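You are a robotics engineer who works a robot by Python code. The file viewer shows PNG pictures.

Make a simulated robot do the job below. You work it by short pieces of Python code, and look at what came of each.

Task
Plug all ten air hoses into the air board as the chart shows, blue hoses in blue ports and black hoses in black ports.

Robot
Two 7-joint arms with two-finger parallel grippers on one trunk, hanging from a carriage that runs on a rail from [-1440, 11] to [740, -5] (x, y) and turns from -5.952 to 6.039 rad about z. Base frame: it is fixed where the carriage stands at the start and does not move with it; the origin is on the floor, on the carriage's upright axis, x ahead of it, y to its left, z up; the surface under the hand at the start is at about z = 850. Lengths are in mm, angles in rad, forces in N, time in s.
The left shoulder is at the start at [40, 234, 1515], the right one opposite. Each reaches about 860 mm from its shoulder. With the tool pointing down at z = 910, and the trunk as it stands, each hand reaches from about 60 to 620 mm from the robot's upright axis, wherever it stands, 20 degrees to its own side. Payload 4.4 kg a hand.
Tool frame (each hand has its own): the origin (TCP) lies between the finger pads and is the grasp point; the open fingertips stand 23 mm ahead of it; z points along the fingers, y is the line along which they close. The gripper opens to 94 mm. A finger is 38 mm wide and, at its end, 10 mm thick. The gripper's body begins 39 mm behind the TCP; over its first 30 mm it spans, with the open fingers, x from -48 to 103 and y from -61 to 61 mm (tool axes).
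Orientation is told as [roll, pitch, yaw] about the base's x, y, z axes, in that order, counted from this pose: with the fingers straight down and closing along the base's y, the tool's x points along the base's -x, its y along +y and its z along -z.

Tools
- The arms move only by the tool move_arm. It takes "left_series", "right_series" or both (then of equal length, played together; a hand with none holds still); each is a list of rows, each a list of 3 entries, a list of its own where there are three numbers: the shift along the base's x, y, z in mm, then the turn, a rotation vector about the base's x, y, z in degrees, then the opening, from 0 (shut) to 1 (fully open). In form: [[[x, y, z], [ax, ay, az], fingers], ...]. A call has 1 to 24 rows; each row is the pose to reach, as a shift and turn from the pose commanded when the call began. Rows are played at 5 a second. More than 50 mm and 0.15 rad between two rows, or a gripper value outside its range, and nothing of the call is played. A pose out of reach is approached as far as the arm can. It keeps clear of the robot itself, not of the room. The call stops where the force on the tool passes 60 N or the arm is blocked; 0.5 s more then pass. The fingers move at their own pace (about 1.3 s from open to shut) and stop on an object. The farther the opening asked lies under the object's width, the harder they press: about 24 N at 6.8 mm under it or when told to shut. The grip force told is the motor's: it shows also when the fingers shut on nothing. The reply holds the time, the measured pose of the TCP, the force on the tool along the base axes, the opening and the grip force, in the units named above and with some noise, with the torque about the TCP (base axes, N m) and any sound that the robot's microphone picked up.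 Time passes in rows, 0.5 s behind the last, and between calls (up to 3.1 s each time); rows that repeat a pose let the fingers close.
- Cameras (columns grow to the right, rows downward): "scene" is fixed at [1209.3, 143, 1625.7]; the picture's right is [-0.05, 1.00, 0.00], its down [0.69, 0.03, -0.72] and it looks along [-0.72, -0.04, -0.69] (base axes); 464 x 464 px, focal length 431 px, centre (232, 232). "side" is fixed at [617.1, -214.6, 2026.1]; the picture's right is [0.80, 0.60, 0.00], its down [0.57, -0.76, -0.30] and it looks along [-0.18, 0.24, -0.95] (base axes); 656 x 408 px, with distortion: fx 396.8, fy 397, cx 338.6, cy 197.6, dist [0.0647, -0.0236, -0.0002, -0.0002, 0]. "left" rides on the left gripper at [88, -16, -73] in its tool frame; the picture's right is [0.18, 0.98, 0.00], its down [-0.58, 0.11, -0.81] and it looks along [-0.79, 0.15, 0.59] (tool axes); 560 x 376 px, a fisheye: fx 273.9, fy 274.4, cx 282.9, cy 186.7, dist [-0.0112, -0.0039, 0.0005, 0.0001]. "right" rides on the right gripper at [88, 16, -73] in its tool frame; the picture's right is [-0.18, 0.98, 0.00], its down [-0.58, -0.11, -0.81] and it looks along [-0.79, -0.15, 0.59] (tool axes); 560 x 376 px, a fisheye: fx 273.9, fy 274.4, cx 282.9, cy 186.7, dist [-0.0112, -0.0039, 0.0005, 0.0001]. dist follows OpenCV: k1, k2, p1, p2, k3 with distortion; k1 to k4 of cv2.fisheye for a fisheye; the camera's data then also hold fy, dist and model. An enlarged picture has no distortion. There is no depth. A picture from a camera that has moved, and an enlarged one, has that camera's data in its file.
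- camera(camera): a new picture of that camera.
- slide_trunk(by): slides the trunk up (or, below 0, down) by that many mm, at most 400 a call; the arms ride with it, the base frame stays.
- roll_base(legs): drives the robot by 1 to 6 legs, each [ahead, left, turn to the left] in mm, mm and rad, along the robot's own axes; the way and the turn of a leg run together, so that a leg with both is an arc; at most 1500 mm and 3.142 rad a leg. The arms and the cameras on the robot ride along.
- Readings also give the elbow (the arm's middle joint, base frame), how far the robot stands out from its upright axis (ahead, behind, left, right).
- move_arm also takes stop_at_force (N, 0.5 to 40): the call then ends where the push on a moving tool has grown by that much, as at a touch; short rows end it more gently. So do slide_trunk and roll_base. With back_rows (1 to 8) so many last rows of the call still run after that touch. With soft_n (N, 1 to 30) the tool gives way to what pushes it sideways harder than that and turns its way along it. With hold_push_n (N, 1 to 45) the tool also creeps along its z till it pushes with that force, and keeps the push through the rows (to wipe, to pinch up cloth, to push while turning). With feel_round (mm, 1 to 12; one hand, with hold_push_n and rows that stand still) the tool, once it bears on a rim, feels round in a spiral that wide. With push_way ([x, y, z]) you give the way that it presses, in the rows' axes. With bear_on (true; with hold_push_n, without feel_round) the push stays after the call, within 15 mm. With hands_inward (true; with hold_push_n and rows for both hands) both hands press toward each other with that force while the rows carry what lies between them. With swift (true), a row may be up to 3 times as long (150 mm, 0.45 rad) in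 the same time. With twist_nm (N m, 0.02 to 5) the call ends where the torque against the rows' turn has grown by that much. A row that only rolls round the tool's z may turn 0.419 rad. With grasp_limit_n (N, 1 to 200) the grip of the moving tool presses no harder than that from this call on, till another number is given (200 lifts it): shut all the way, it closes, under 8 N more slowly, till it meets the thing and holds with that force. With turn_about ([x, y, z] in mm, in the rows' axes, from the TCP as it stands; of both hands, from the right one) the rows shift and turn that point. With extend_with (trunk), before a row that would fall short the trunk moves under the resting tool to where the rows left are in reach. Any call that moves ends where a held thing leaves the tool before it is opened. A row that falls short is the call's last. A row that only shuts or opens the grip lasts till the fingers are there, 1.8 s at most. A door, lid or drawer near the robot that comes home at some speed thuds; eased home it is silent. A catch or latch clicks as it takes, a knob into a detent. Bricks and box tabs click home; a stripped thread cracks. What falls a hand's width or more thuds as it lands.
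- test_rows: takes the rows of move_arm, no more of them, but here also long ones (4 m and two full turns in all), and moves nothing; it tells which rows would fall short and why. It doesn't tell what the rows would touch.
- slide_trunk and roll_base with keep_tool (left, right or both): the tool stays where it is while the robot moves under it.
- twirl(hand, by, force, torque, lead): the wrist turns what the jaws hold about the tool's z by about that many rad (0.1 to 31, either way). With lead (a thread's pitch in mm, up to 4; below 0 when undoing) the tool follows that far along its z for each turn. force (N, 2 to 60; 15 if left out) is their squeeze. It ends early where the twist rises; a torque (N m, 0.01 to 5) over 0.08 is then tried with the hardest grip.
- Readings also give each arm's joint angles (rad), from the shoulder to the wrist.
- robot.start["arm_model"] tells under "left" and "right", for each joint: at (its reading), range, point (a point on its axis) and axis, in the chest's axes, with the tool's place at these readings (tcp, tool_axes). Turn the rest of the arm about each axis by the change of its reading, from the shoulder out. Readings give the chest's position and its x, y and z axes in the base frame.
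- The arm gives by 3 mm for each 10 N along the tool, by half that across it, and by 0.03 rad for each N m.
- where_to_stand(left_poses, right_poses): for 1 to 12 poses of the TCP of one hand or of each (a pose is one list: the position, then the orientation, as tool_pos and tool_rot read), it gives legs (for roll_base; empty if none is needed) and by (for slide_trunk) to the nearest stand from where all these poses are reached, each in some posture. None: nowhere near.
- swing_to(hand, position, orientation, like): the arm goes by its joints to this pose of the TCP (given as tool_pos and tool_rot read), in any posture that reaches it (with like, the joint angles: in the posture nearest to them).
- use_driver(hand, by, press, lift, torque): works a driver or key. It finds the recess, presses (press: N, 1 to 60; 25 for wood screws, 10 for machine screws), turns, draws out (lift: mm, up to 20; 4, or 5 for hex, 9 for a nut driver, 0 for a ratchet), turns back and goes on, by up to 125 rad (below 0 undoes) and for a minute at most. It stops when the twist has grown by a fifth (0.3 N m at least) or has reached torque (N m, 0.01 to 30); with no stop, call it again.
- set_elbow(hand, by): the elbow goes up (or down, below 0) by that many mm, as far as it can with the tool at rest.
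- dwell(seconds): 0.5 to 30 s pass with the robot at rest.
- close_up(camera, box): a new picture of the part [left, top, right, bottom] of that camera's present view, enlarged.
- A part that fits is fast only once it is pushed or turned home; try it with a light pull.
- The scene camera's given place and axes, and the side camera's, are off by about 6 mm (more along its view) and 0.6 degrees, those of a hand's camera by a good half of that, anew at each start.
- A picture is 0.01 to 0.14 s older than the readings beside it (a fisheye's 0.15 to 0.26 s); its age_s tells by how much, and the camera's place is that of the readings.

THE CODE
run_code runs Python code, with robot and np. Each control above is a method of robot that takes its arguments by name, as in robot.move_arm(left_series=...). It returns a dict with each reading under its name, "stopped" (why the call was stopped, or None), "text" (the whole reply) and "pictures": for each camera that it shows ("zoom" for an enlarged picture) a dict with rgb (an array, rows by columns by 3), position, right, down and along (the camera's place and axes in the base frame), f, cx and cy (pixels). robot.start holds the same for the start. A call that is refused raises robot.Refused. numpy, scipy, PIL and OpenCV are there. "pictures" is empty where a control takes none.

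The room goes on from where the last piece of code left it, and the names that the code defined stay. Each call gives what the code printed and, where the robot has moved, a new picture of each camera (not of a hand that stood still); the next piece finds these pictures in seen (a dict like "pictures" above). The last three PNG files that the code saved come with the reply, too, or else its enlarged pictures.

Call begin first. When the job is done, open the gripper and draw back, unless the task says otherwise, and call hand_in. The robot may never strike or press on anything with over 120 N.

Request:
begin()

```text
The code runs in /workdir/runs/start0.
time: 0.0
left_tool_pos: [502.8, 283.8, 1120.6]
left_tool_rot: [0.0, 0.0, 0.0]
left_ft_force: [0.4, 0.5, -1.2]
left_wrist_torque: [0.01, -0.01, 0.01]
left_opening: 94.0
left_finger_force: 0.1
left_joint angles: [0.574, 0.686, -0.75, 1.658, 0.867, -1.662, 0.623]
left_elbow: [226.2, 454.5, 1272.0]
right_tool_pos: [558.5, -131.2, 1184.5]
right_tool_rot: [0.0, -0.001, -0.001]
right_ft_force: [0.3, -0.2, -0.4]
right_wrist_torque: [0.01, 0.01, -0.01]
right_opening: 93.8
right_finger_force: 0.0
right_joint angles: [0.99, 0.454, -1.15, 1.503, 1.044, -1.658, 0.913]
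right_elbow: [339.4, -373.2, 1332.8]
trunk travel left (down, up): [-652.0, 118.0]
robot x, y, heading: [-0.9, -1.8, -0.0]
stands out: [613.0, 94.0, 540.0, 454.0]
chest position: [0.1, 0.0, 1514.1]
chest axes: [[1.0, 0.0, 0.0], [0.0, 1.0, 0.0], [0.0, 0.0, 1.0]]
at 0 s; pictures: scene, right, left, side
```

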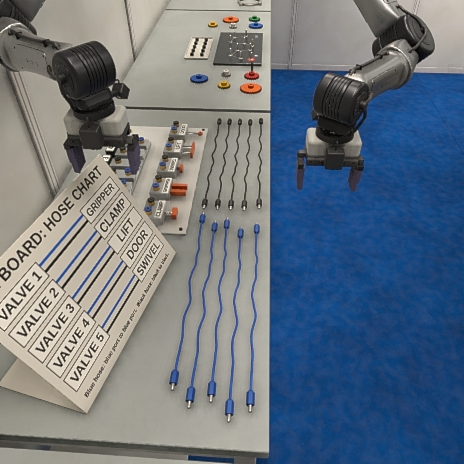

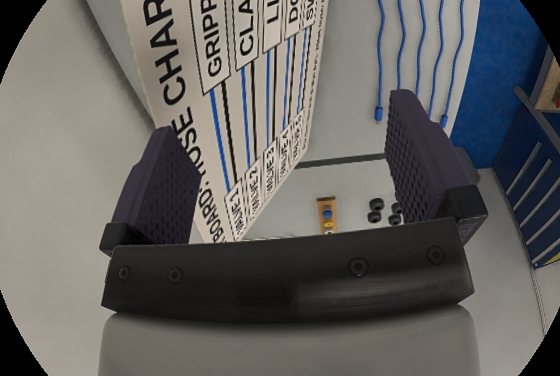

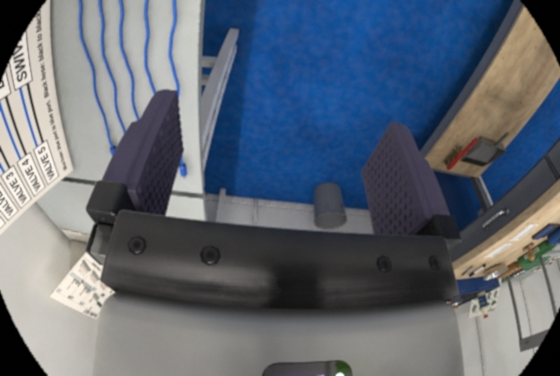

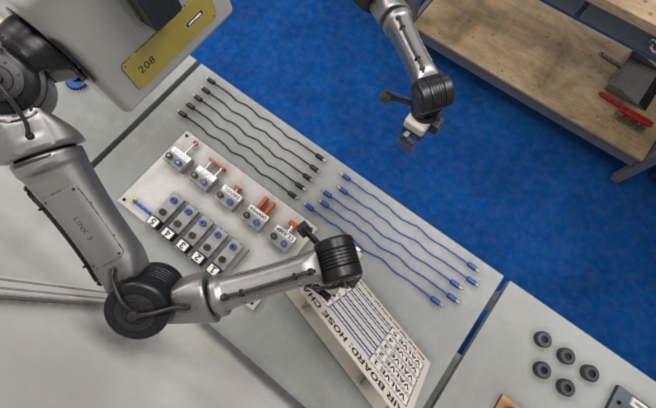

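```python
import numpy as np, cv2, json
from PIL import Image
print(robot.start.keys())
for k,v in robot.start['pictures'].items():
    print(k,{a:(b if a!='rgb' else b.shape) for a,b in v.items()})
print(robot.start['arm_model'])
r=robot.close_up(camera='scene',box=[0,140,200,420])
r2=robot.close_up(camera='side',box=[110,110,330,320])
r3=robot.close_up(camera='scene',box=[110,100,290,250])
```

```text
dict_keys(['stopped', 'text', 'time', 'left_tool_pos', 'left_tool_rot', 'left_ft_force', 'left_wrist_torque', 'left_opening', 'left_finger_force', 'left_joint angles', 'left_elbow', 'right_tool_pos', 'right_tool_rot', 'right_ft_force', 'right_wrist_torque', 'right_opening', 'right_finger_force', 'right_joint angles', 'right_elbow', 'trunk travel left (down, up)', 'robot x, y, heading', 'stands out', 'chest position', 'chest axes', 'pictures', 'arm_model'])
scene {'position': array([1209.3,  143. , 1625.7]), 'right': array([-0.0485,  0.9988,  0.    ]), 'down': array([ 0.6894,  0.0335, -0.7236]), 'along': array([-0.7228, -0.0351, -0.6902]), 'f': 430.8, 'cx': 232.0, 'cy': 232.0, 'age_s': 0.127, 'rgb': (464, 464, 3)}
right {'position': array([ 473.5, -116.9, 1257.7]), 'right': array([1.845e-01, 9.829e-01, 4.000e-04]), 'down': array([ 0.5819, -0.1095,  0.8059]), 'along': array([ 0.7922, -0.1484, -0.592 ]), 'f': 273.9, 'cx': 282.9, 'cy': 186.7, 'fy': 274.4, 'dist': array([-0.0112, -0.0039,  0.0005,  0.0001]), 'model': 'fisheye', 'age_s': 0.183, 'rgb': (376, 560, 3)}
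left {'position': array([ 415.5,  267.9, 1190.3]), 'right': array([-0.1846,  0.9828, -0.0015]), 'down': array([0.5805, 0.1103, 0.8068]), 'along': array([ 0.793 ,  0.148 , -0.5909]), 'f': 273.9, 'cx': 282.9, 'cy': 186.7, 'fy': 274.4, 'dist': array([-0.0112, -0.0039,  0.0005,  0.0001]), 'model': 'fisheye', 'age_s': 0.201, 'rgb': (376, 560, 3)}
side {'position': array([ 617.1, -214.6, 2026.1]), 'right': array([0.7996, 0.6006, 0.    ]), 'down': array([ 0.5722, -0.7619, -0.3034]), 'along': array([-0.1822,  0.2426, -0.9529]), 'f': 396.8, 'cx': 338.6, 'cy': 197.6, 'fy': 397.0, 'dist': array([ 0.0647, -0.0236, -0.0002, -0.0002,  0.    ]), 'model': 'radial', 'age_s': 0.127, 'rgb': (408, 656, 3)}
{'left': {'at': [0.57369, 0.68557, -0.75049, 1.65754, 0.86673, -1.66155, 0.62273], 'range': [[-1.15192, 2.96706], [-0.40143, 2.56563], [-2.56563, 2.56563], [0.03491, 2.51327], [-2.86234, 2.86234], [-2.00713, 2.00713], [-3.00197, 3.00197]], 'point': [[40.0, 161.4, 0.0], [40.0, 234.4, 0.0], [87.2, 305.5, -73.0], [223.9, 454.9, -242.4], [323.5, 412.7, -253.1], [502.6, 284.2, -233.1], [502.6, 284.2, -288.1]], 'axis': [[0.0, -1.0, 0.0], [0.8399, 0.0, 0.5427], [-0.4201, -0.6331, 0.6501], [-0.3215, -0.5661, -0.759], [-0.809, 0.5807, -0.0905], [-0.5831, -0.8124, 0.0002], [0.0002, 0.0001, 1.0]], 'slides': [False, False, False, False, False, False, False], 'tcp': [502.6, 284.2, -395.1], 'tool_axes': [[-1.0, -0.0001, 0.0002], [-0.0001, 1.0, -0.0001], [-0.0002, -0.0001, -1.0]]}, 'right': {'at': [0.98978, 0.45413, -1.15087, 1.50273, 1.04423, -1.65806, 0.91351], 'range': [[-1.15192, 2.96706], [-0.40143, 2.56563], [-2.56563, 2.56563], [0.03491, 2.51327], [-2.86234, 2.86234], [-2.00713, 2.00713], [-3.00197, 3.00197]], 'point': [[40.0, -161.4, 0.0], [40.0, -234.3, 0.0], [124.4, -283.6, -55.4], [338.8, -373.0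, -180.9], [424.4, -306.2, -187.5], [559.1, -131.6, -168.2], [559.1, -131.7, -223.2]], 'axis': [[0.0, -1.0, 0.0], [-0.5489, 0.0, -0.8359], [0.7512, -0.4387, -0.4932], [0.3517, -0.3663, 0.8615], [0.6084, 0.7889, 0.0871], [0.7918, -0.6107, 0.0005], [0.0003, -0.0004, -1.0]], 'slides': [False, False, False, False, False, False, False], 'tcp': [559.1, -131.7, -330.2], 'tool_axes': [[-1.0, -0.0003, -0.0003], [-0.0003, 1.0, -0.0004], [0.0003, -0.0004, -1.0]]}}
at 0 s; pictures: 002_zoom.png, 003_zoom.png, 004_zoom.png
```

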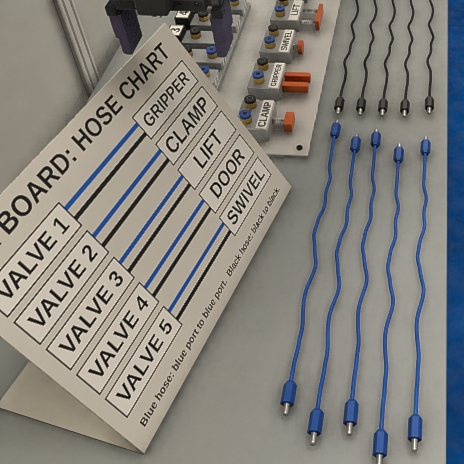

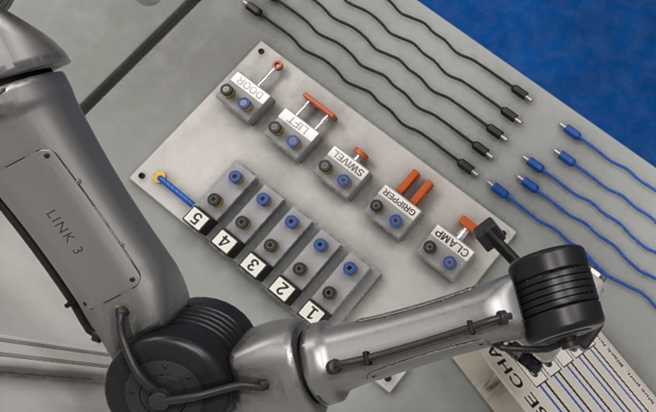

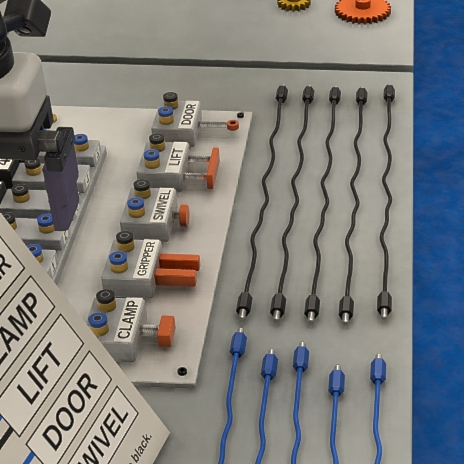

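```python
import os, time
from scipy.spatial.transform import Rotation as Rot
def ray(p,u,v):
    fx=p['f']; fy=p.get('fy',fx)
    K=np.array([[fx,0,p['cx']],[0,fy,p['cy']],[0,0,1.]])
    m=p.get('model')
    pt=np.array([[[u,v]]],float)
    if m=='fisheye':
        xd=np.array([(u-p['cx'])/fx,(v-p['cy'])/fy]); td=np.linalg.norm(xd); k=p['dist']; t=td
        for i in range(10):
            t=td/(1+k[0]*t**2+k[1]*t**4+k[2]*t**6+k[3]*t**8)
        d=np.array([*(xd/max(td,1e-9)*np.sin(t)),np.cos(t)])
    elif m=='radial':
        x=cv2.undistortPoints(pt,K,np.array(p['dist']))[0,0]; d=np.array([x[0],x[1],1])
    else:
        d=np.array([(u-p['cx'])/fx,(v-p['cy'])/fy,1])
    w=d[0]*np.array(p['right'])+d[1]*np.array(p['down'])+d[2]*np.array(p['along'])
    return w/np.linalg.norm(w)
def onz(p,u,v,z):
    d=ray(p,u,v); o=np.array(p['position']); return o+d*(z-o[2])/d[2]
def proj(p,P):
    P=np.atleast_2d(np.array(P,float))-np.array(p['position'])
    c=np.stack([P@np.array(p['right']),P@np.array(p['down']),P@np.array(p['along'])],1)
    fx=p['f']; fy=p.get('fy',fx); m=p.get('model')
    if m=='fisheye':
        r=np.hypot(c[:,0],c[:,1]); t=np.arctan2(r,c[:,2]); k=p['dist']
        td=t*(1+k[0]*t**2+k[1]*t**4+k[2]*t**6+k[3]*t**8)
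        x=c[:,:2]/np.maximum(r,1e-9)[:,None]*td[:,None]
    else:
        x=c[:,:2]/c[:,2:]
        if m=='radial':
            k=p['dist']; r2=(x**2).sum(1); a,b=x[:,0],x[:,1]
            s=1+k[0]*r2+k[1]*r2**2+k[4]*r2**3
            x=np.stack([a*s+2*k[2]*a*b+k[3]*(r2+2*a*a), b*s+k[2]*(r2+2*b*b)+2*k[3]*a*b],1)
    o=x*[fx,fy]+[p['cx'],p['cy']]
    return o[0] if len(o)==1 else o
def tri(obs):
    A=np.zeros((3,3));b=np.zeros(3)
    for p,u,v in obs:
        d=ray(p,u,v);M=np.eye(3)-np.outer(d,d);A+=M;b+=M@np.array(p['position'])
    X=np.linalg.solve(A,b)
    res=[np.linalg.norm(np.cross(X-np.array(p['position']),ray(p,u,v))) for p,u,v in obs]
    return X,res
def zoom(cam,box):
    return robot.close_up(camera=cam,box=[float(b) for b in box])['pictures']['zoom']
Z_scene=r3['pictures']['zoom']; Z_side=r2['pictures']['zoom']; Z_chart=r['pictures']['zoom']
print({k:v for k,v in Z_scene.items() if k!='rgb'})
pairs={'door_blue':((166,115),(244,104)),'door_blk':((170,97),(227,90)),'lift_blue':((151,155),(293,142)),'swivel_blue':((134,204),(343,181)),'grip_blue':((118,257),(395,221)),'clamp_blue':((97,319),(450,262)),'clamp_blk':((105,297),(430,246)),'hole':((182,371),(503,233)),'hole2':((240,114),(261,51)),'blk1':((243,303),(466,166)),'blk5':((385,303),(520,91)),'blue1':((238,343),(498,189)),'blue5':((378,370),(571,131))}
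for k,(a,b) in pairs.items():
    print(k,tri([(Z_scene,*a),(Z_side,*b)]))
a=zoom('scene',[140,150,220,230]); b=zoom('scene',[160,355,270,435]); c=zoom('side',[130,130,260,290])
```

```text
{'position': array([1209.3,  143. , 1625.7]), 'right': array([-0.0485,  0.9988,  0.    ]), 'down': array([ 0.6894,  0.0335, -0.7236]), 'along': array([-0.7228, -0.0351, -0.6902]), 'f': 1110.4, 'cx': 314.5, 'cy': 378.9, 'age_s': 0.127}
door_blue (array([ -79.49547485, -122.65781675,  863.48952305]), [np.float64(7.230760722766371), np.float64(7.230760722766391)])
door_blk (array([-114.2965729 , -121.81209026,  870.29693984]), [np.float64(7.347230670267199), np.float64(7.347230670267177)])
lift_blue (array([  32.61510998, -124.06463589,  872.98701484]), [np.float64(7.098420723281373), np.float64(7.098420723281484)])
swivel_blue (array([ 139.0163794 , -126.22131265,  874.01085382]), [np.float64(5.77349670541068), np.float64(5.773496705410706)])
grip_blue (array([ 245.27498536, -126.27186562,  877.23660217]), [np.float64(6.190795939580344), np.float64(6.190795939580306)])
clamp_blue (array([ 353.1058702 , -126.82276004,  880.51256134]), [np.float64(4.416233844715435), np.float64(4.416233844715506)])
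clamp_blk (array([ 313.16220625, -126.07661689,  877.11539862]), [np.float64(4.075565392806152), np.float64(4.075565392806162)])
hole (array([380.26751425, -38.62988011, 836.55278366]), [np.float64(4.2612145618553185), np.float64(4.2612145618553265)])
hole2 (array([-144.26812631,  -32.44210597,  829.56121269]), [np.float64(7.3271473137505305), np.float64(7.3271473137505225)])
blk1 (array([264.00829088,  13.26408515, 833.23876549]), [np.float64(4.612869549418504), np.float64(4.61286954941846)])
blk5 (array([252.1339314 , 170.70011203, 829.26832729]), [np.float64(5.137447991020037), np.float64(5.137447991019907)])
blue1 (array([328.53718258,  14.08520545, 831.35844969]), [np.float64(4.467757681316055), np.float64(4.467757681316036)])
blue5 (array([362.59360804, 163.97494942, 830.1469254 ]), [np.float64(4.763473120464262), np.float64(4.763473120464483)])
at 0 s; pictures: 005_zoom.png, 006_zoom.png, 007_zoom.png
```

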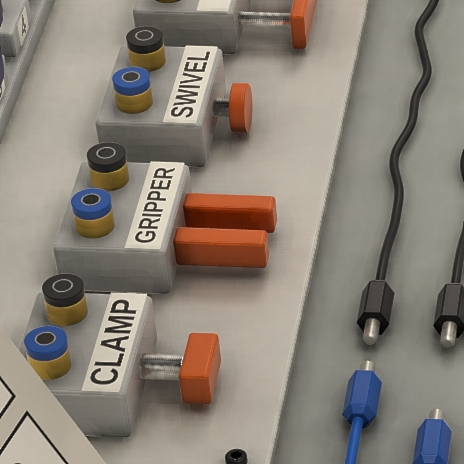

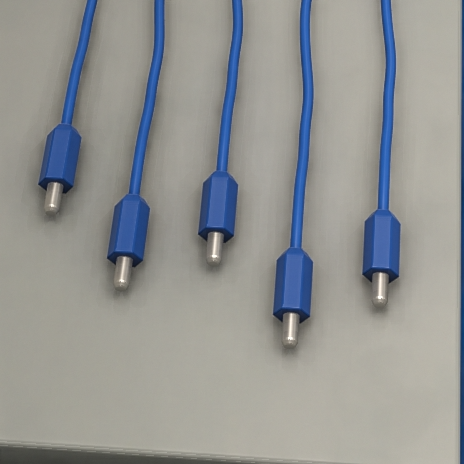

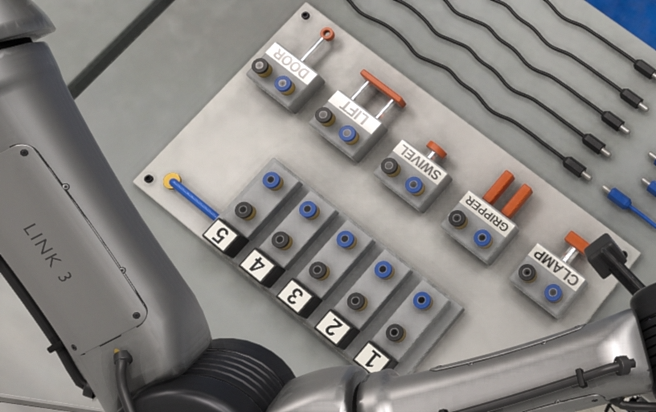

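```python
a=zoom('scene',[280,110,380,210]); b=zoom('right',[330,70,500,240]); c=zoom('scene',[0,190,180,370])
```

```text
at 0 s; pictures: 008_zoom.png, 009_zoom.png, 010_zoom.png
```

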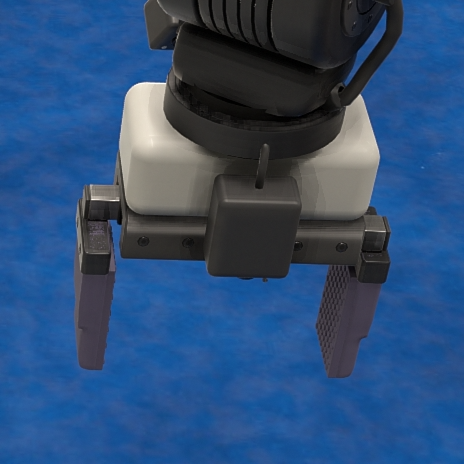

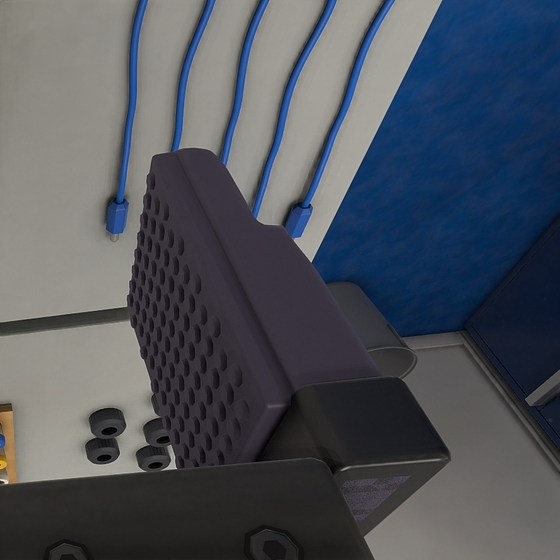

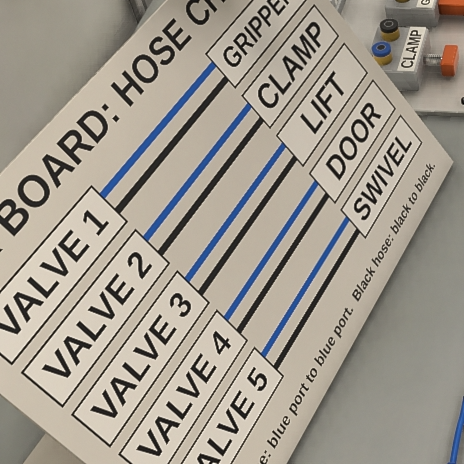

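```python
R0=np.diag([-1.,1,-1])
def rpy2R(rpy): return Rot.from_euler('xyz',rpy).as_matrix()@R0
def R2rpy(R): return Rot.from_matrix(R@R0).as_euler('xyz')
S={'last':robot.start}
def upd(r):
    if 'left_tool_pos' in r: S['last']=r
    return r
def pose(h,r=None):
    r=r or S['last']; return np.array(r[h+'_tool_pos'],float), rpy2R(r[h+'_tool_rot'])
OPEN={'left':1.0,'right':1.0}
np.set_printoptions(precision=2,suppress=True,linewidth=160)
def brief(h=None,r=None):
    r=r or S['last']
    for hh in ([h] if h else ['left','right']):
        print(hh,'t',r['time'],'pos',r[hh+'_tool_pos'],'rot',r[hh+'_tool_rot'],'F',r[hh+'_ft_force'],'T',r[hh+'_wrist_torque'],'open',r[hh+'_opening'],'gf',r[hh+'_finger_force'],'\n   q',r[hh+'_joint angles'],'elb',r[hh+'_elbow'],'stop',r['stopped'])
def mkrows(dp,dR,op,step=40.,astep=0.12,nmin=1):
    rv=Rot.from_matrix(dR).as_rotvec()
    n=int(max(nmin,np.ceil(np.linalg.norm(dp)/step),np.ceil(np.linalg.norm(rv)/astep)))
    return n,rv
def mv(h,dp=(0,0,0),dR=None,op=None,step=40.,astep=0.12,nmin=1,hold=0,**kw):
    dp=np.array(dp,float); dR=np.eye(3) if dR is None else dR
    if op is not None: OPEN[h]=op
    n,rv=mkrows(dp,dR,op,step,astep,nmin)
    done=0
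    while done<n:
        m=min(24-hold,n-done)
        rows=[[(dp*(i+1)/n).tolist(),np.degrees(rv*(i+1)/n).tolist(),float(OPEN[h])] for i in range(m)]
        if done+m==n: rows+= [rows[-1]]*hold
        r=upd(robot.move_arm(**{h+'_series':rows},**kw)); done+=m
        if r['stopped']: print('STOPPED',r['stopped']); break
    return r
def goto(h,P=None,R=None,**kw):
    p,Rc=pose(h)
    dp=np.zeros(3) if P is None else np.array(P,float)-p
    dR=np.eye(3) if R is None else R@Rc.T
    return mv(h,dp,dR,**kw)
def Rz(d): return Rot.from_euler('z',d,degrees=True).as_matrix()
def Ry(d): return Rot.from_euler('y',d,degrees=True).as_matrix()
def Rx(d): return Rot.from_euler('x',d,degrees=True).as_matrix()
P0=robot.start['pictures']
for uv in [(165,10),(122,107),(270,110),(268,455),(0,445),(20,300),(50,220)]:
    print(uv,onz(P0['scene'],*uv,825))
for uv in [(95,170),(200,65),(505,278),(380,400),(210,320)]:
    print(uv,onz(P0['side'],*uv,825))
r=mv('left',(100,0,60),Rz(-90))
print(r['text'])
a=zoom('scene',[290,120,390,220])
```

```text
(165, 10) [-1492.01  -381.11   825.  ]
(122, 107) [-308.68 -356.94  825.  ]
(270, 110) [-312.49  214.8   825.  ]
(268, 455) [931.07 192.41 825.  ]
(0, 445) [ 937.43 -282.13  825.  ]
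(20, 300) [ 621.91 -375.92  825.  ]
(50, 220) [ 347.09 -404.3   825.  ]
(95, 170) [-287.28 -300.57  825.  ]
(200, 65) [-292.82  189.09  825.  ]
(505, 278) [929.38 187.07 825.  ]
(380, 400) [ 820.77 -299.71  825.  ]
(210, 320) [ 313.87 -423.68  825.  ]
time: 3.3
left_tool_pos: [602.5, 284.5, 1179.6]
left_tool_rot: [-0.004, 0.001, -1.572]
left_ft_force: [-0.5, 0.7, 0.1]
left_wrist_torque: [0.03, 0.0, 0.02]
left_opening: 94.0
left_finger_force: 0.0
left_joint angles: [0.953, 0.621, -0.995, 1.328, 1.052, -1.618, -1.023]
left_elbow: [310.8, 431.9, 1344.6]
right_tool_pos: [558.5, -131.2, 1184.5]
right_tool_rot: [0.0, -0.001, -0.001]
right_ft_force: [-0.2, 0.0, -0.6]
right_wrist_torque: [0.0, -0.01, -0.01]
right_opening: 93.8
right_finger_force: 0.1
right_joint angles: [0.99, 0.454, -1.152, 1.503, 1.044, -1.658, 0.913]
right_elbow: [339.4, -373.2, 1332.8]
left joints allow a turn about the tool's z of: [2.094, -5.061]
trunk travel left (down, up): [-652.0, 118.0]
robot x, y, heading: [-0.9, -1.8, -0.0]
stands out: [663.0, 94.0, 514.0, 454.0]
chest position: [0.1, 0.0, 1514.1]
chest axes: [[1.0, 0.0, 0.0], [0.0, 1.0, 0.0], [0.0, 0.0, 1.0]]
at 3 s; pictures: scene, left, side, 012_zoom.png
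```

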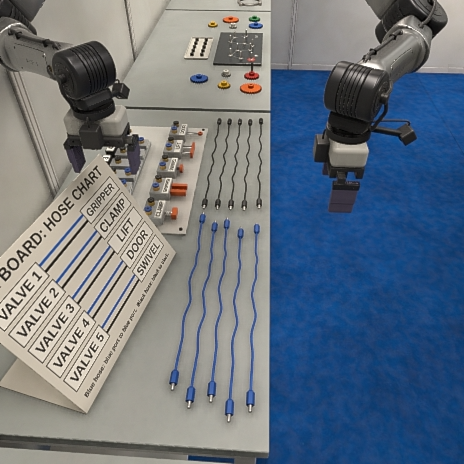

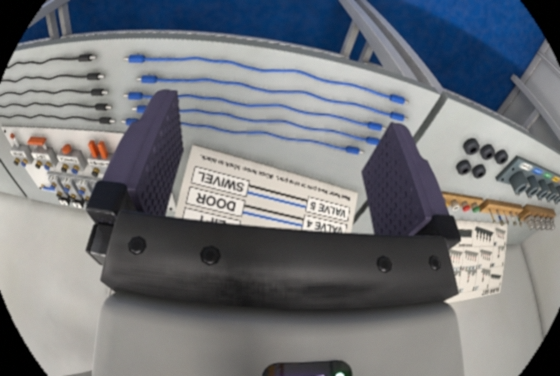

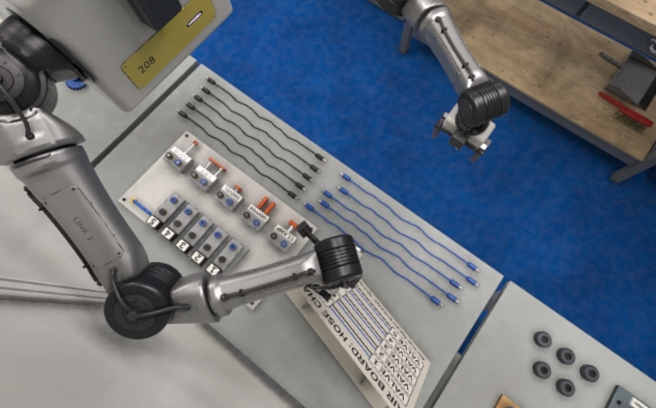

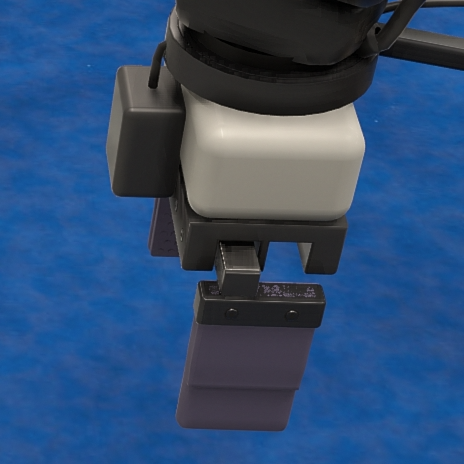

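```python
r=mv('left',(50,0,0),Ry(-35))
brief('left')
a=zoom('scene',[290,70,440,220]); Zg=a
b=zoom('scene',[0,60,160,220]); Zw1=b
c=zoom('side',[0,170,300,408]); Zw2=c
```

```text
left t 5.0 pos [652.4, 284.6, 1180.4] rot [0.608, 0.004, -1.571] F [0.0, 0.4, -0.7] T [-0.04, 0.0, 0.0] open 94.0 gf 0.2 
   q [0.829, 0.684, -0.962, 1.485, 0.634, -1.112, -0.871] elb [279.3, 452.1, 1321.5] stop None
at 5 s; pictures: scene, left, side, 015_zoom.png, 016_zoom.png, 017_zoom.png
```

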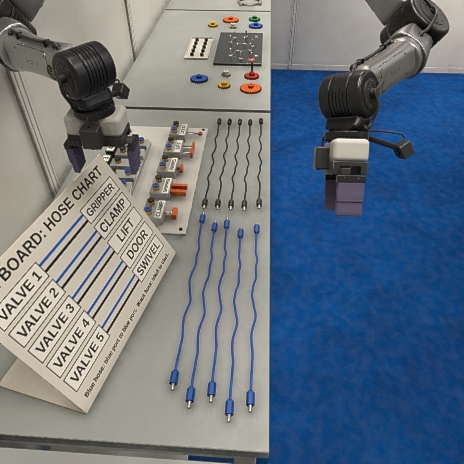

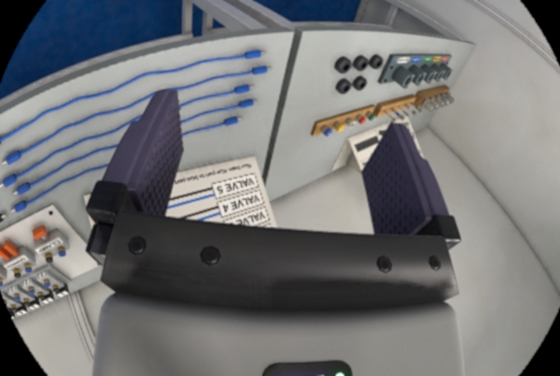

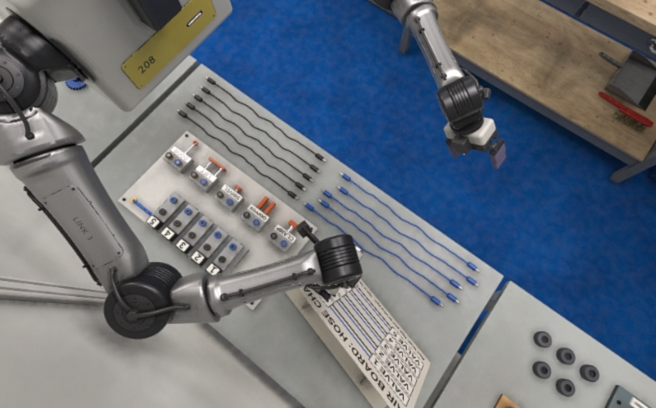

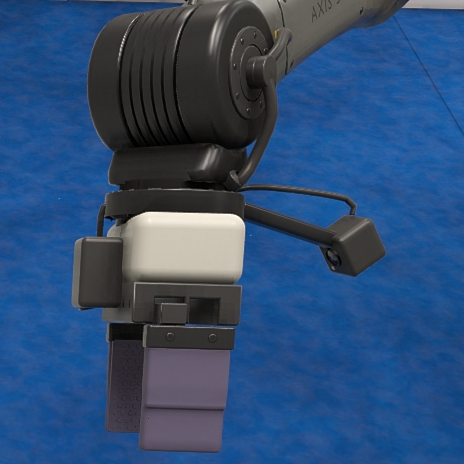

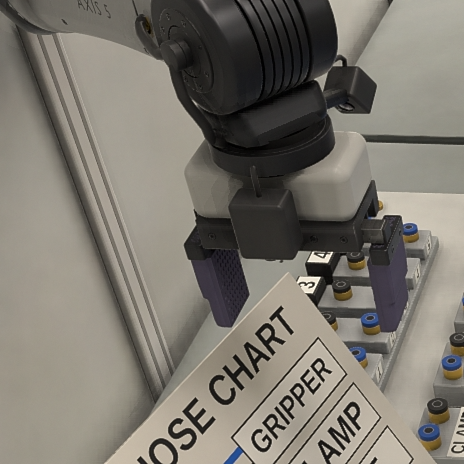

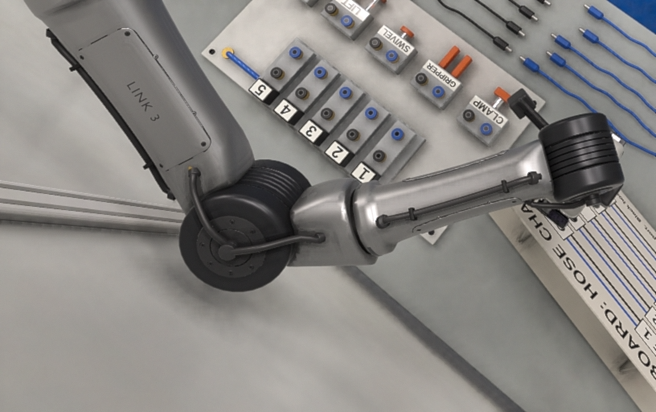

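```python
p,R=pose('left')
def onplane(pic,u,v,P,n):
    d=ray(pic,u,v);o=np.array(pic['position']);return o+d*((P-o)@n)/(d@n)
for name,uv,yy in [('tipL',(141,451),-57),('tipR',(221,452),-57),('step',(183,408),-57),('top',(185,349),-60),('railL',(133,324),-52),('railR',(241,324),-52),('box',(74,308),0),('box2',(76,240),0),('camlow',(354,277),-16),('camout',(387,250),-16),('camtop',(370,218),-16),('cam',(333,259),-16),('wrist',(88,90),0),('wrist2',(250,90),0),('wrtop',(170,12),0)]:
    X=onplane(Zg,*uv,p+R[:,1]*yy,R[:,1]);print(name,R.T@(X-p))
print(R, (Zg['position']-p)@R)
# wall post
d1=[ray(Zw1,45,45),ray(Zw1,160,370)]; d2=[ray(Zw2,0,203),ray(Zw2,175,225)]
for a_ in d1:
  for b_ in d2:
    A=np.array([a_[:2],-b_[:2]]).T; t=np.linalg.solve(A,(Zw2['position']-Zw1['position'])[:2]); print(Zw1['position']+t[0]*a_)
print(onz(Zw2,360,268,828),onz(Zw2,520,405,828))
```

```text
tipL [ 14.31 -57.    36.82]
tipR [ 59.79 -57.    36.06]
step [ 36.57 -57.    11.43]
top [ 36.18 -60.   -21.98]
railL [  4.46 -52.   -35.47]
railR [ 64.54 -52.   -37.  ]
box [-36.54  -0.   -43.85]
box2 [-37.38  -0.   -78.9 ]
camlow [112.3  -16.   -63.69]
camout [128.26 -16.   -78.14]
camtop [118.   -16.   -94.47]
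cam [100.56 -16.   -72.81]
wrist [ -35.32    0.   -154.42]
wrist2 [  46.63    0.   -155.92]
wrtop [   3.81    0.   -193.31]
[[ 0.    0.82  0.57]
 [ 1.   -0.    0.  ]
 [ 0.    0.57 -0.82]] [-139.7   711.81  -47.83]
[1695.74  424.56 1844.77]
[1376.01  239.49 1700.78]
[1723.24  440.86 2034.47]
[1382.53  243.4  1763.48]
[ 323.68 -431.    828.  ] [ 659.76 -432.2   828.  ]
at 5 s; pictures: none, as the robot has not moved
```

```python
for name,uv,yy in [('tipL',(141,451),57),('tipR',(221,452),57),('step',(183,408),57),('top',(185,349),60),('railL',(133,324),52),('railR',(241,324),52),('box',(74,308),0),('box2',(76,240),0),('camlow',(354,277),-16),('camout',(387,250),-16),('camtop',(370,218),-16),('cam',(333,259),-16),('wrist',(88,90),0),('wrist2',(250,90),0),('wrtop',(170,12),0)]:
    X=onplane(Zg,*uv,p+R[:,1]*yy,R[:,1]);print(name,R.T@(X-p))
r=goto('left',(450,250,1200),Rz(-90)@R0)
brief()
LA=seen if False else r['pictures']
a=zoom('left',[0,20,280,300])
```

```text
tipL [-8.53 57.   24.27]
tipR [30.21 57.   23.62]
step [10.43 57.    2.65]
top [  8.83  60.   -26.  ]
railL [-15.17  52.   -37.15]
railR [ 36.73  52.   -38.47]
box [-36.54  -0.   -43.85]
box2 [-37.38  -0.   -78.9 ]
camlow [112.3  -16.   -63.69]
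camout [128.26 -16.   -78.14]
camtop [118.   -16.   -94.47]
cam [100.56 -16.   -72.81]
wrist [ -35.32    0.   -154.42]
wrist2 [  46.63    0.   -155.92]
wrtop [   3.81    0.   -193.31]
left t 6.6 pos [450.4, 247.8, 1199.9] rot [0.004, -0.006, -1.569] F [0.4, 0.2, 0.2] T [-0.02, 0.0, 0.01] open 94.0 gf 0.0 
   q [0.759, 0.841, -0.979, 1.983, 1.079, -1.698, -0.621] elb [239.8, 495.5, 1332.5] stop None
right t 6.6 pos [558.5, -131.2, 1184.5] rot [0.0, -0.001, -0.001] F [-0.4, -1.2, -0.9] T [-0.01, 0.01, 0.02] open 93.8 gf 0.0 
   q [0.99, 0.454, -1.15, 1.503, 1.044, -1.658, 0.913] elb [339.4, -373.2, 1332.8] stop None
at 7 s; pictures: scene, left, side, 020_zoom.png
```

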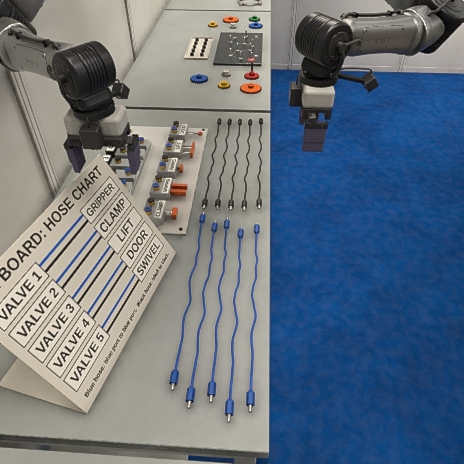

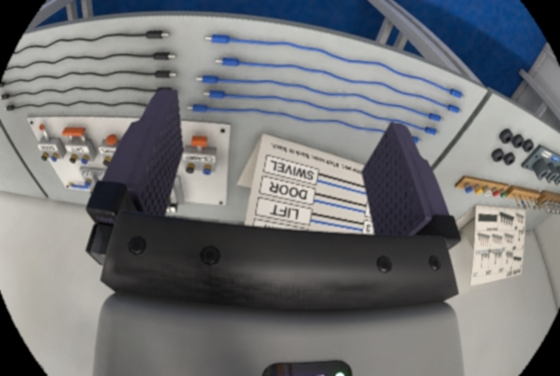

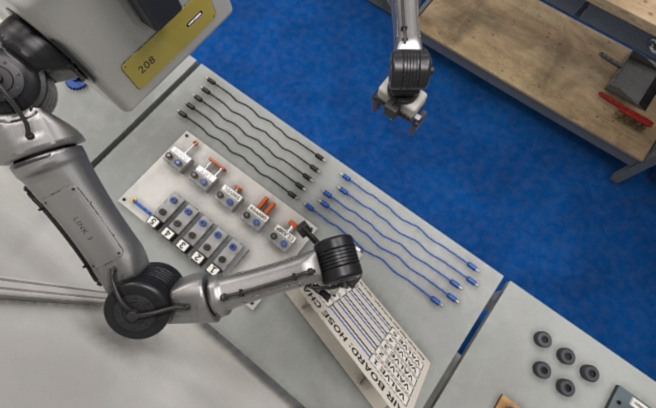

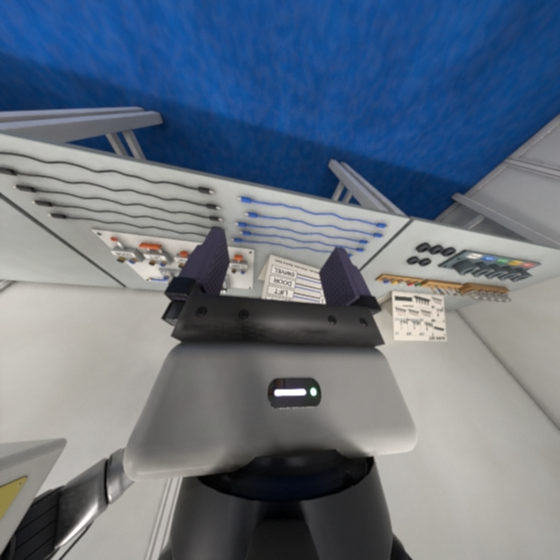

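```python
print('chart top -x',tri([(P0['scene'],100,153),(P0['side'],285,291)]))
print('chart bot +x',tri([(P0['scene'],88,413),(P0['side'],431,364)]))
print('chart bot -x',onz(P0['scene'],176,253,830))
AM=robot.start['arm_model']
def fk(h,q,full=False):
    m=AM[h]; Rr=np.eye(3); t=np.zeros(3); pts=[]; axs=[]
    for i in range(7):
        pt=Rr@np.array(m['point'][i])+t; ax=Rr@np.array(m['axis'][i]); ax/=np.linalg.norm(ax)
        pts.append(pt); axs.append(ax)
        dR=Rot.from_rotvec(ax*(q[i]-m['at'][i])).as_matrix()
        Rr=dR@Rr; t=dR@(t-pt)+pt
    P=Rr@np.array(m['tcp'])+t; Rt=Rr@np.array(m['tool_axes']).T
    return (P,Rt,np.array(pts),np.array(axs)) if full else (P,Rt)
r=S['last']
for h in ['left','right']:
    P,Rt,pts,axs=fk(h,r[h+'_joint angles'],True); print(P+r['chest position'],pose(h)[0],Rot.from_matrix(Rt@pose(h)[1].T).as_rotvec(),pts[3]+r['chest position'])
    P,Rt,pts,axs=fk(h,np.zeros(7),True); print(P,'\n',Rt,'\n',pts,'\n',axs)
```

```text
chart top -x (array([ 465.94, -200.57, 1118.82]), [np.float64(31.591332462465743), np.float64(31.59133246246577)])
chart bot +x (array([ 879.09, -140.71,  835.79]), [np.float64(2.0331068075470924), np.float64(2.0331068075469907)])
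chart bot -x [460.31 -36.11 830.  ]
[ 449.83  247.21 1197.78] [ 450.4  247.8 1199.9] [-0.  0. -0.] [ 237.93  496.13 1330.71]
[  40.13  234.44 -861.91] 
 [[-1. -0.  0.]
 [-0.  1.  0.]
 [-0.  0. -1.]] 
 [[  40.    161.4     0.  ]
 [  40.    234.4     0.  ]
 [  40.02  234.4  -112.3 ]
 [  71.35  234.34 -374.45]
 [  40.13  234.35 -478.57]
 [  40.1   234.4  -699.91]
 [  40.11  234.42 -754.91]] 
 [[ 0. -1.  0.]
 [ 1.  0. -0.]
 [-0. -0.  1.]
 [ 0. -1.  0.]
 [ 0. -0.  1.]
 [ 0. -1. -0.]
 [-0. -0.  1.]]
[ 559.43 -131.58 1184.13] [ 558.5 -131.2 1184.5] [ 0. -0.  0.] [ 338.96 -372.96 1333.08]
[  39.96 -234.36 -862.09] 
 [[-1. -0.  0.]
 [-0.  1. -0.]
 [-0. -0. -1.]] 
 [[  40.   -161.4     0.  ]
 [  40.   -234.3     0.  ]
 [  40.02 -234.31 -112.35]
 [  71.26 -234.35 -374.52]
 [  40.02 -234.31 -478.72]
 [  40.06 -234.36 -700.09]
 [  39.99 -234.39 -755.09]] 
 [[ 0. -1.  0.]
 [-1.  0.  0.]
 [ 0. -0. -1.]
 [ 0. -1.  0.]
 [ 0. -0. -1.]
 [ 0. -1.  0.]
 [ 0. -0. -1.]]
at 7 s; pictures: none, as the robot has not moved
```

```python
r=upd(robot.roll_base(legs=[[0,0,1.0]])); print(r['text'])
r=upd(robot.slide_trunk(by=100)); print(r['text'])
```

```text
time: 9.3
left_tool_pos: [41.2, 511.8, 1199.6]
left_tool_rot: [0.0, -0.007, -0.583]
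left_ft_force: [-0.4, 0.0, -0.2]
left_wrist_torque: [-0.03, -0.05, 0.0]
left_opening: 94.0
left_finger_force: 0.0
left_joint angles: [0.759, 0.841, -0.979, 1.981, 1.08, -1.698, -0.623]
left_elbow: [-282.4, 472.1, 1331.0]
right_tool_pos: [417.3, 396.3, 1183.9]
right_tool_rot: [0.0, 0.001, 0.986]
right_ft_force: [-1.1, 0.3, 0.6]
right_wrist_torque: [-0.01, -0.03, -0.03]
right_opening: 93.8
right_finger_force: 0.0
right_joint angles: [0.99, 0.454, -1.152, 1.503, 1.044, -1.66, 0.915]
right_elbow: [498.0, 77.6, 1333.0]
trunk travel left (down, up): [-652.0, 118.0]
robot x, y, heading: [-4.5, 5.5, 0.987]
stands out: [613.0, 94.0, 578.0, 454.0]
chest position: [-0.2, 0.1, 1513.9]
chest axes: [[0.5512, 0.8344, -0.0001], [-0.8344, 0.5512, 0.0005], [0.0004, -0.0002, 1.0]]
time: 11.1
left_tool_pos: [41.2, 513.0, 1297.7]
left_tool_rot: [0.001, -0.005, -0.583]
left_ft_force: [1.1, 0.3, 0.3]
left_wrist_torque: [0.01, 0.0, 0.01]
left_opening: 94.0
left_finger_force: 0.0
left_joint angles: [0.764, 0.843, -0.979, 1.984, 1.086, -1.703, -0.62]
left_elbow: [-283.4, 474.0, 1430.9]
right_tool_pos: [418.2, 392.8, 1283.1]
right_tool_rot: [0.001, 0.001, 0.986]
right_ft_force: [-0.3, 0.1, 0.1]
right_wrist_torque: [0.05, 0.01, 0.02]
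right_opening: 93.8
right_finger_force: 0.1
right_joint angles: [0.993, 0.456, -1.15, 1.508, 1.047, -1.662, 0.916]
right_elbow: [501.3, 75.6, 1435.7]
trunk travel left (down, up): [-752.0, 18.0]
robot x, y, heading: [-4.5, 5.5, 0.987]
stands out: [613.0, 94.0, 577.0, 455.0]
chest position: [-0.6, 1.6, 1611.5]
chest axes: [[0.5507, 0.8347, 0.0001], [-0.8347, 0.5507, 0.0], [0.0, -0.0001, 1.0]]
at 11 s; pictures: scene, right, left, side
```

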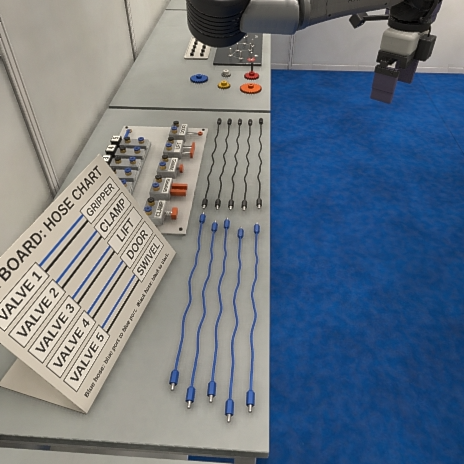

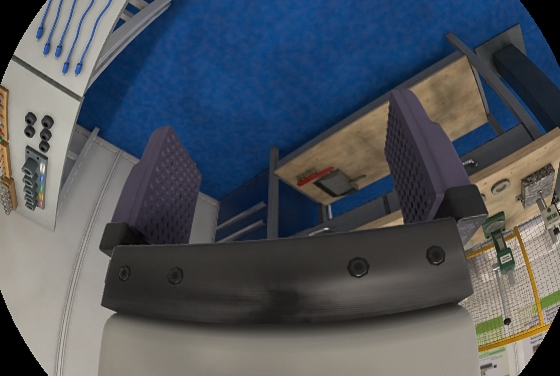

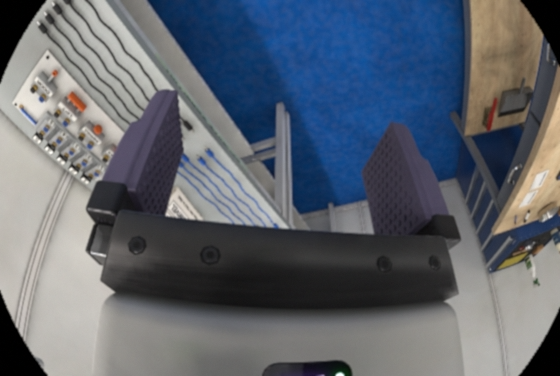

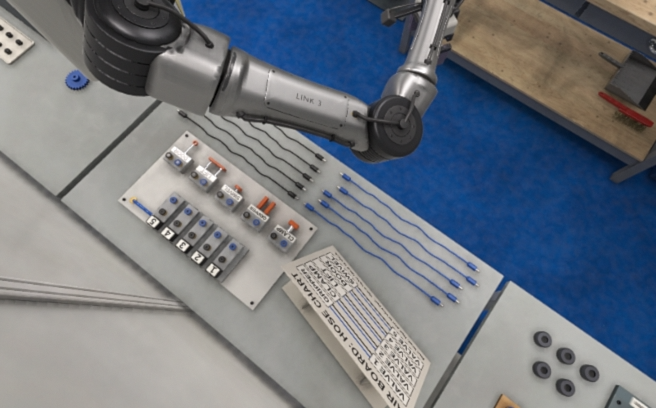

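```python
REF={'scene':seen['scene'],'side':seen['side']}
REF['side_board']=zoom('side',[110,120,330,320]); REF['scene_board']=zoom('scene',[90,110,220,240])
def chest(r=None):
    r=r or S['last']; return np.array(r['chest position'],float), np.array(r['chest axes'],float).T
c,C=chest()
def both(PL,RL,PR,RR,opL=None,opR=None,step=40.,astep=0.12,nmin=1,hold=0,**kw):
    d={}
    n=nmin
    for h,P,R,op in (('left',PL,RL,opL),('right',PR,RR,opR)):
        p,Rc=pose(h)
        dp=np.zeros(3) if P is None else np.array(P,float)-p
        dR=np.eye(3) if R is None else R@Rc.T
        if op is not None: OPEN[h]=op
        m,rv=mkrows(dp,dR,op,step,astep); n=max(n,m); d[h]=(dp,rv)
    done=0
    while done<n:
        m=min(24-hold,n-done); a={}
        for h in d:
            dp,rv=d[h]
            rows=[[(dp*(i+1)/n).tolist(),np.degrees(rv*(i+1)/n).tolist(),float(OPEN[h])] for i in range(m)]
            if done+m==n: rows+=[rows[-1]]*hold
            a[h+'_series']=rows
        r=upd(robot.move_arm(**a,**kw)); done+=m
        if r['stopped']: print('STOPPED',r['stopped']); break
    return r
Hd=Rz(np.degrees(0.987))
r=both(Hd@np.array([200,170,0])+[0,0,1120],Hd@Rz(-90)@R0,Hd@np.array([200,-170,0])+[0,0,1120],Hd@Rz(90)@R0)
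print(r['text'])
for h in ['left','right']: print(C.T@(np.array(r[h+'_elbow'])-c))
```

```text
time: 14.5
left_tool_pos: [-31.4, 259.6, 1118.8]
left_tool_rot: [0.001, -0.005, -0.583]
left_ft_force: [-0.5, -0.3, 0.0]
left_wrist_torque: [0.0, 0.0, -0.03]
left_opening: 94.0
left_finger_force: 0.0
left_joint angles: [0.225, 0.794, -1.307, 2.204, 0.408, -1.475, -0.239]
left_elbow: [-339.0, 357.5, 1341.0]
right_tool_pos: [253.6, 75.5, 1122.9]
right_tool_rot: [-0.004, 0.0, 2.564]
right_ft_force: [0.2, 0.6, -0.4]
right_wrist_torque: [0.05, 0.01, -0.02]
right_opening: 93.8
right_finger_force: 0.0
right_joint angles: [0.613, 0.801, -1.759, 2.211, 0.48, -1.36, 0.031]
right_elbow: [511.7, -96.1, 1378.8]
left joints allow a turn about the tool's z of: [3.665, -4.189]
right joints allow a turn about the tool's z of: [4.538, -3.665]
trunk travel left (down, up): [-752.0, 18.0]
robot x, y, heading: [-4.5, 5.5, 0.987]
stands out: [269.0, 94.0, 554.0, 553.0]
chest position: [0.7, -0.2, 1614.5]
chest axes: [[0.5507, 0.8347, -0.0001], [-0.8347, 0.5507, -0.0001], [0.0, 0.0001, 1.0]]
[ 110.69  478.46 -270.54]
[ 200.55 -481.42 -232.69]
at 15 s; pictures: scene, right, left, side, 025_zoom.png, 026_zoom.png
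```

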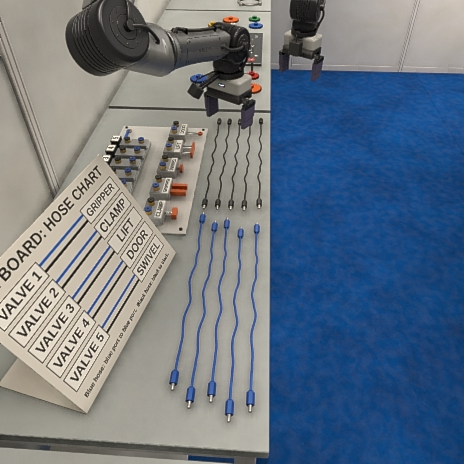

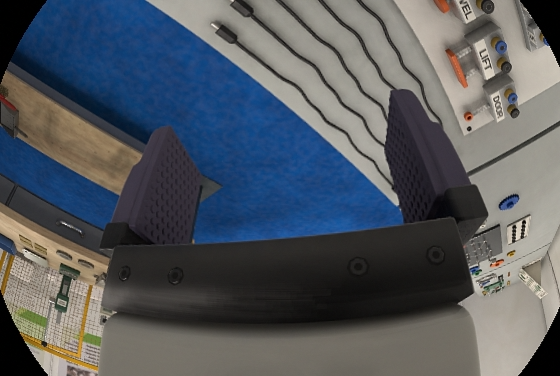

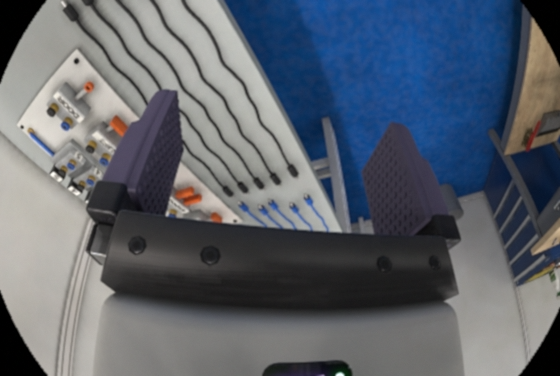

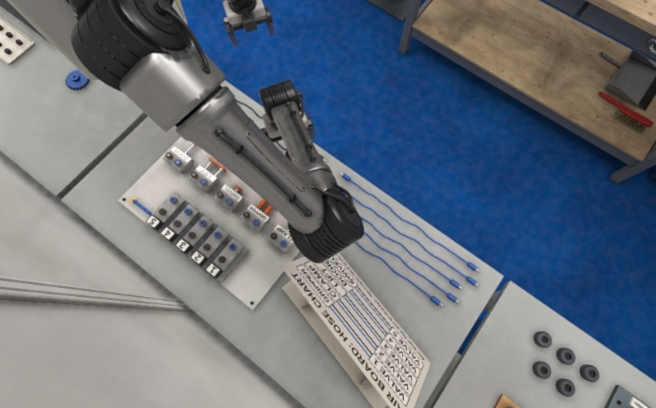

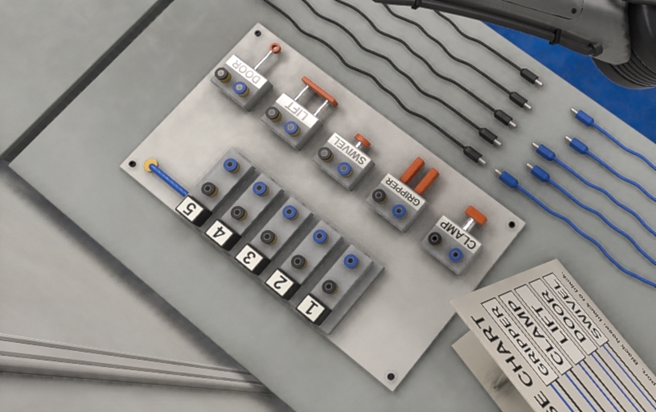

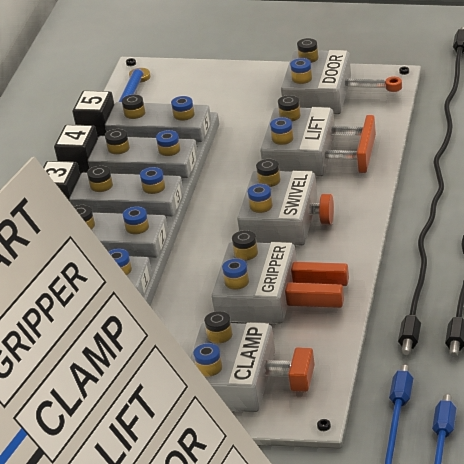

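```python
def xy_int(p1,uv1,p2,uv2):
    a_=ray(p1,*uv1); b_=ray(p2,*uv2); t=np.linalg.solve(np.array([a_[:2],-b_[:2]]).T,(p2['position']-p1['position'])[:2]); return p1['position']+t[0]*a_
for uv in [(80,240),(66,310),(62,360)]:
    print(xy_int(seen['left'],uv,seen['side'],(50,290)),xy_int(seen['left'],uv,seen['scene'],(30,120)))
r=upd(robot.set_elbow(hand='right',by=-150)); print(r['text'])
r=upd(robot.set_elbow(hand='left',by=-150)); brief()
for h in ['left','right']: print(C.T@(np.array(r[h+'_elbow'])-c))
print(r['stands out'])
```

```text
[ 198.6  -454.65  956.98] [ 195.59 -447.43  959.23]
[ 207.65 -449.46 1161.65] [ 204.52 -442.23 1161.93]
[ 215.2  -445.13 1300.96] [ 211.98 -437.89 1299.88]
time: 16.9
left_tool_pos: [-31.2, 259.8, 1118.9]
left_tool_rot: [0.001, -0.005, -0.583]
left_ft_force: [0.1, 0.3, -0.1]
left_wrist_torque: [0.02, 0.01, -0.01]
left_opening: 94.0
left_finger_force: 0.1
left_joint angles: [0.225, 0.794, -1.306, 2.203, 0.41, -1.475, -0.239]
left_elbow: [-339.0, 357.5, 1341.0]
right_tool_pos: [253.1, 75.2, 1122.4]
right_tool_rot: [-0.002, 0.0, 2.562]
right_ft_force: [0.4, 0.2, 0.3]
right_wrist_torque: [-0.01, 0.0, 0.0]
right_opening: 93.8
right_finger_force: 0.0
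right_joint angles: [-0.384, 0.372, -0.503, 2.21, 0.115, -1.691, -0.955]
right_elbow: [260.7, -251.0, 1274.2]
right hand out of reach, approached as far as the arm can: row 1
trunk travel left (down, up): [-752.0, 18.0]
robot x, y, heading: [-4.4, 5.5, 0.987]
stands out: [263.0, 142.0, 553.0, 432.0]
chest position: [0.8, -0.2, 1614.7]
chest axes: [[0.5507, 0.8347, 0.0001], [-0.8347, 0.5507, -0.0002], [-0.0002, 0.0, 1.0]]
left t 18.8 pos [-31.3, 259.7, 1119.1] rot [-0.001, -0.006, -0.584] F [0.4, -0.8, -0.5] T [0.0, 0.0, 0.0] open 94.0 gf 0.0 
   q [-0.428, 0.298, -0.431, 2.204, 0.077, -1.689, -1.047] elb [-326.9, 112.1, 1271.9] stop None
right t 18.8 pos [251.8, 75.2, 1122.0] rot [-0.003, 0.0, 2.56] F [0.4, -0.8, 0.6] T [0.01, 0.04, -0.02] open 93.8 gf 0.0 
   q [-0.382, 0.374, -0.504, 2.211, 0.115, -1.693, -0.951] elb [257.8, -250.6, 1277.0] stop None
[ -87.49  333.21 -339.61]
[ -68.24 -354.57 -334.47]
[263.0, 160.0, 405.0, 432.0]
at 19 s; pictures: scene, side
```

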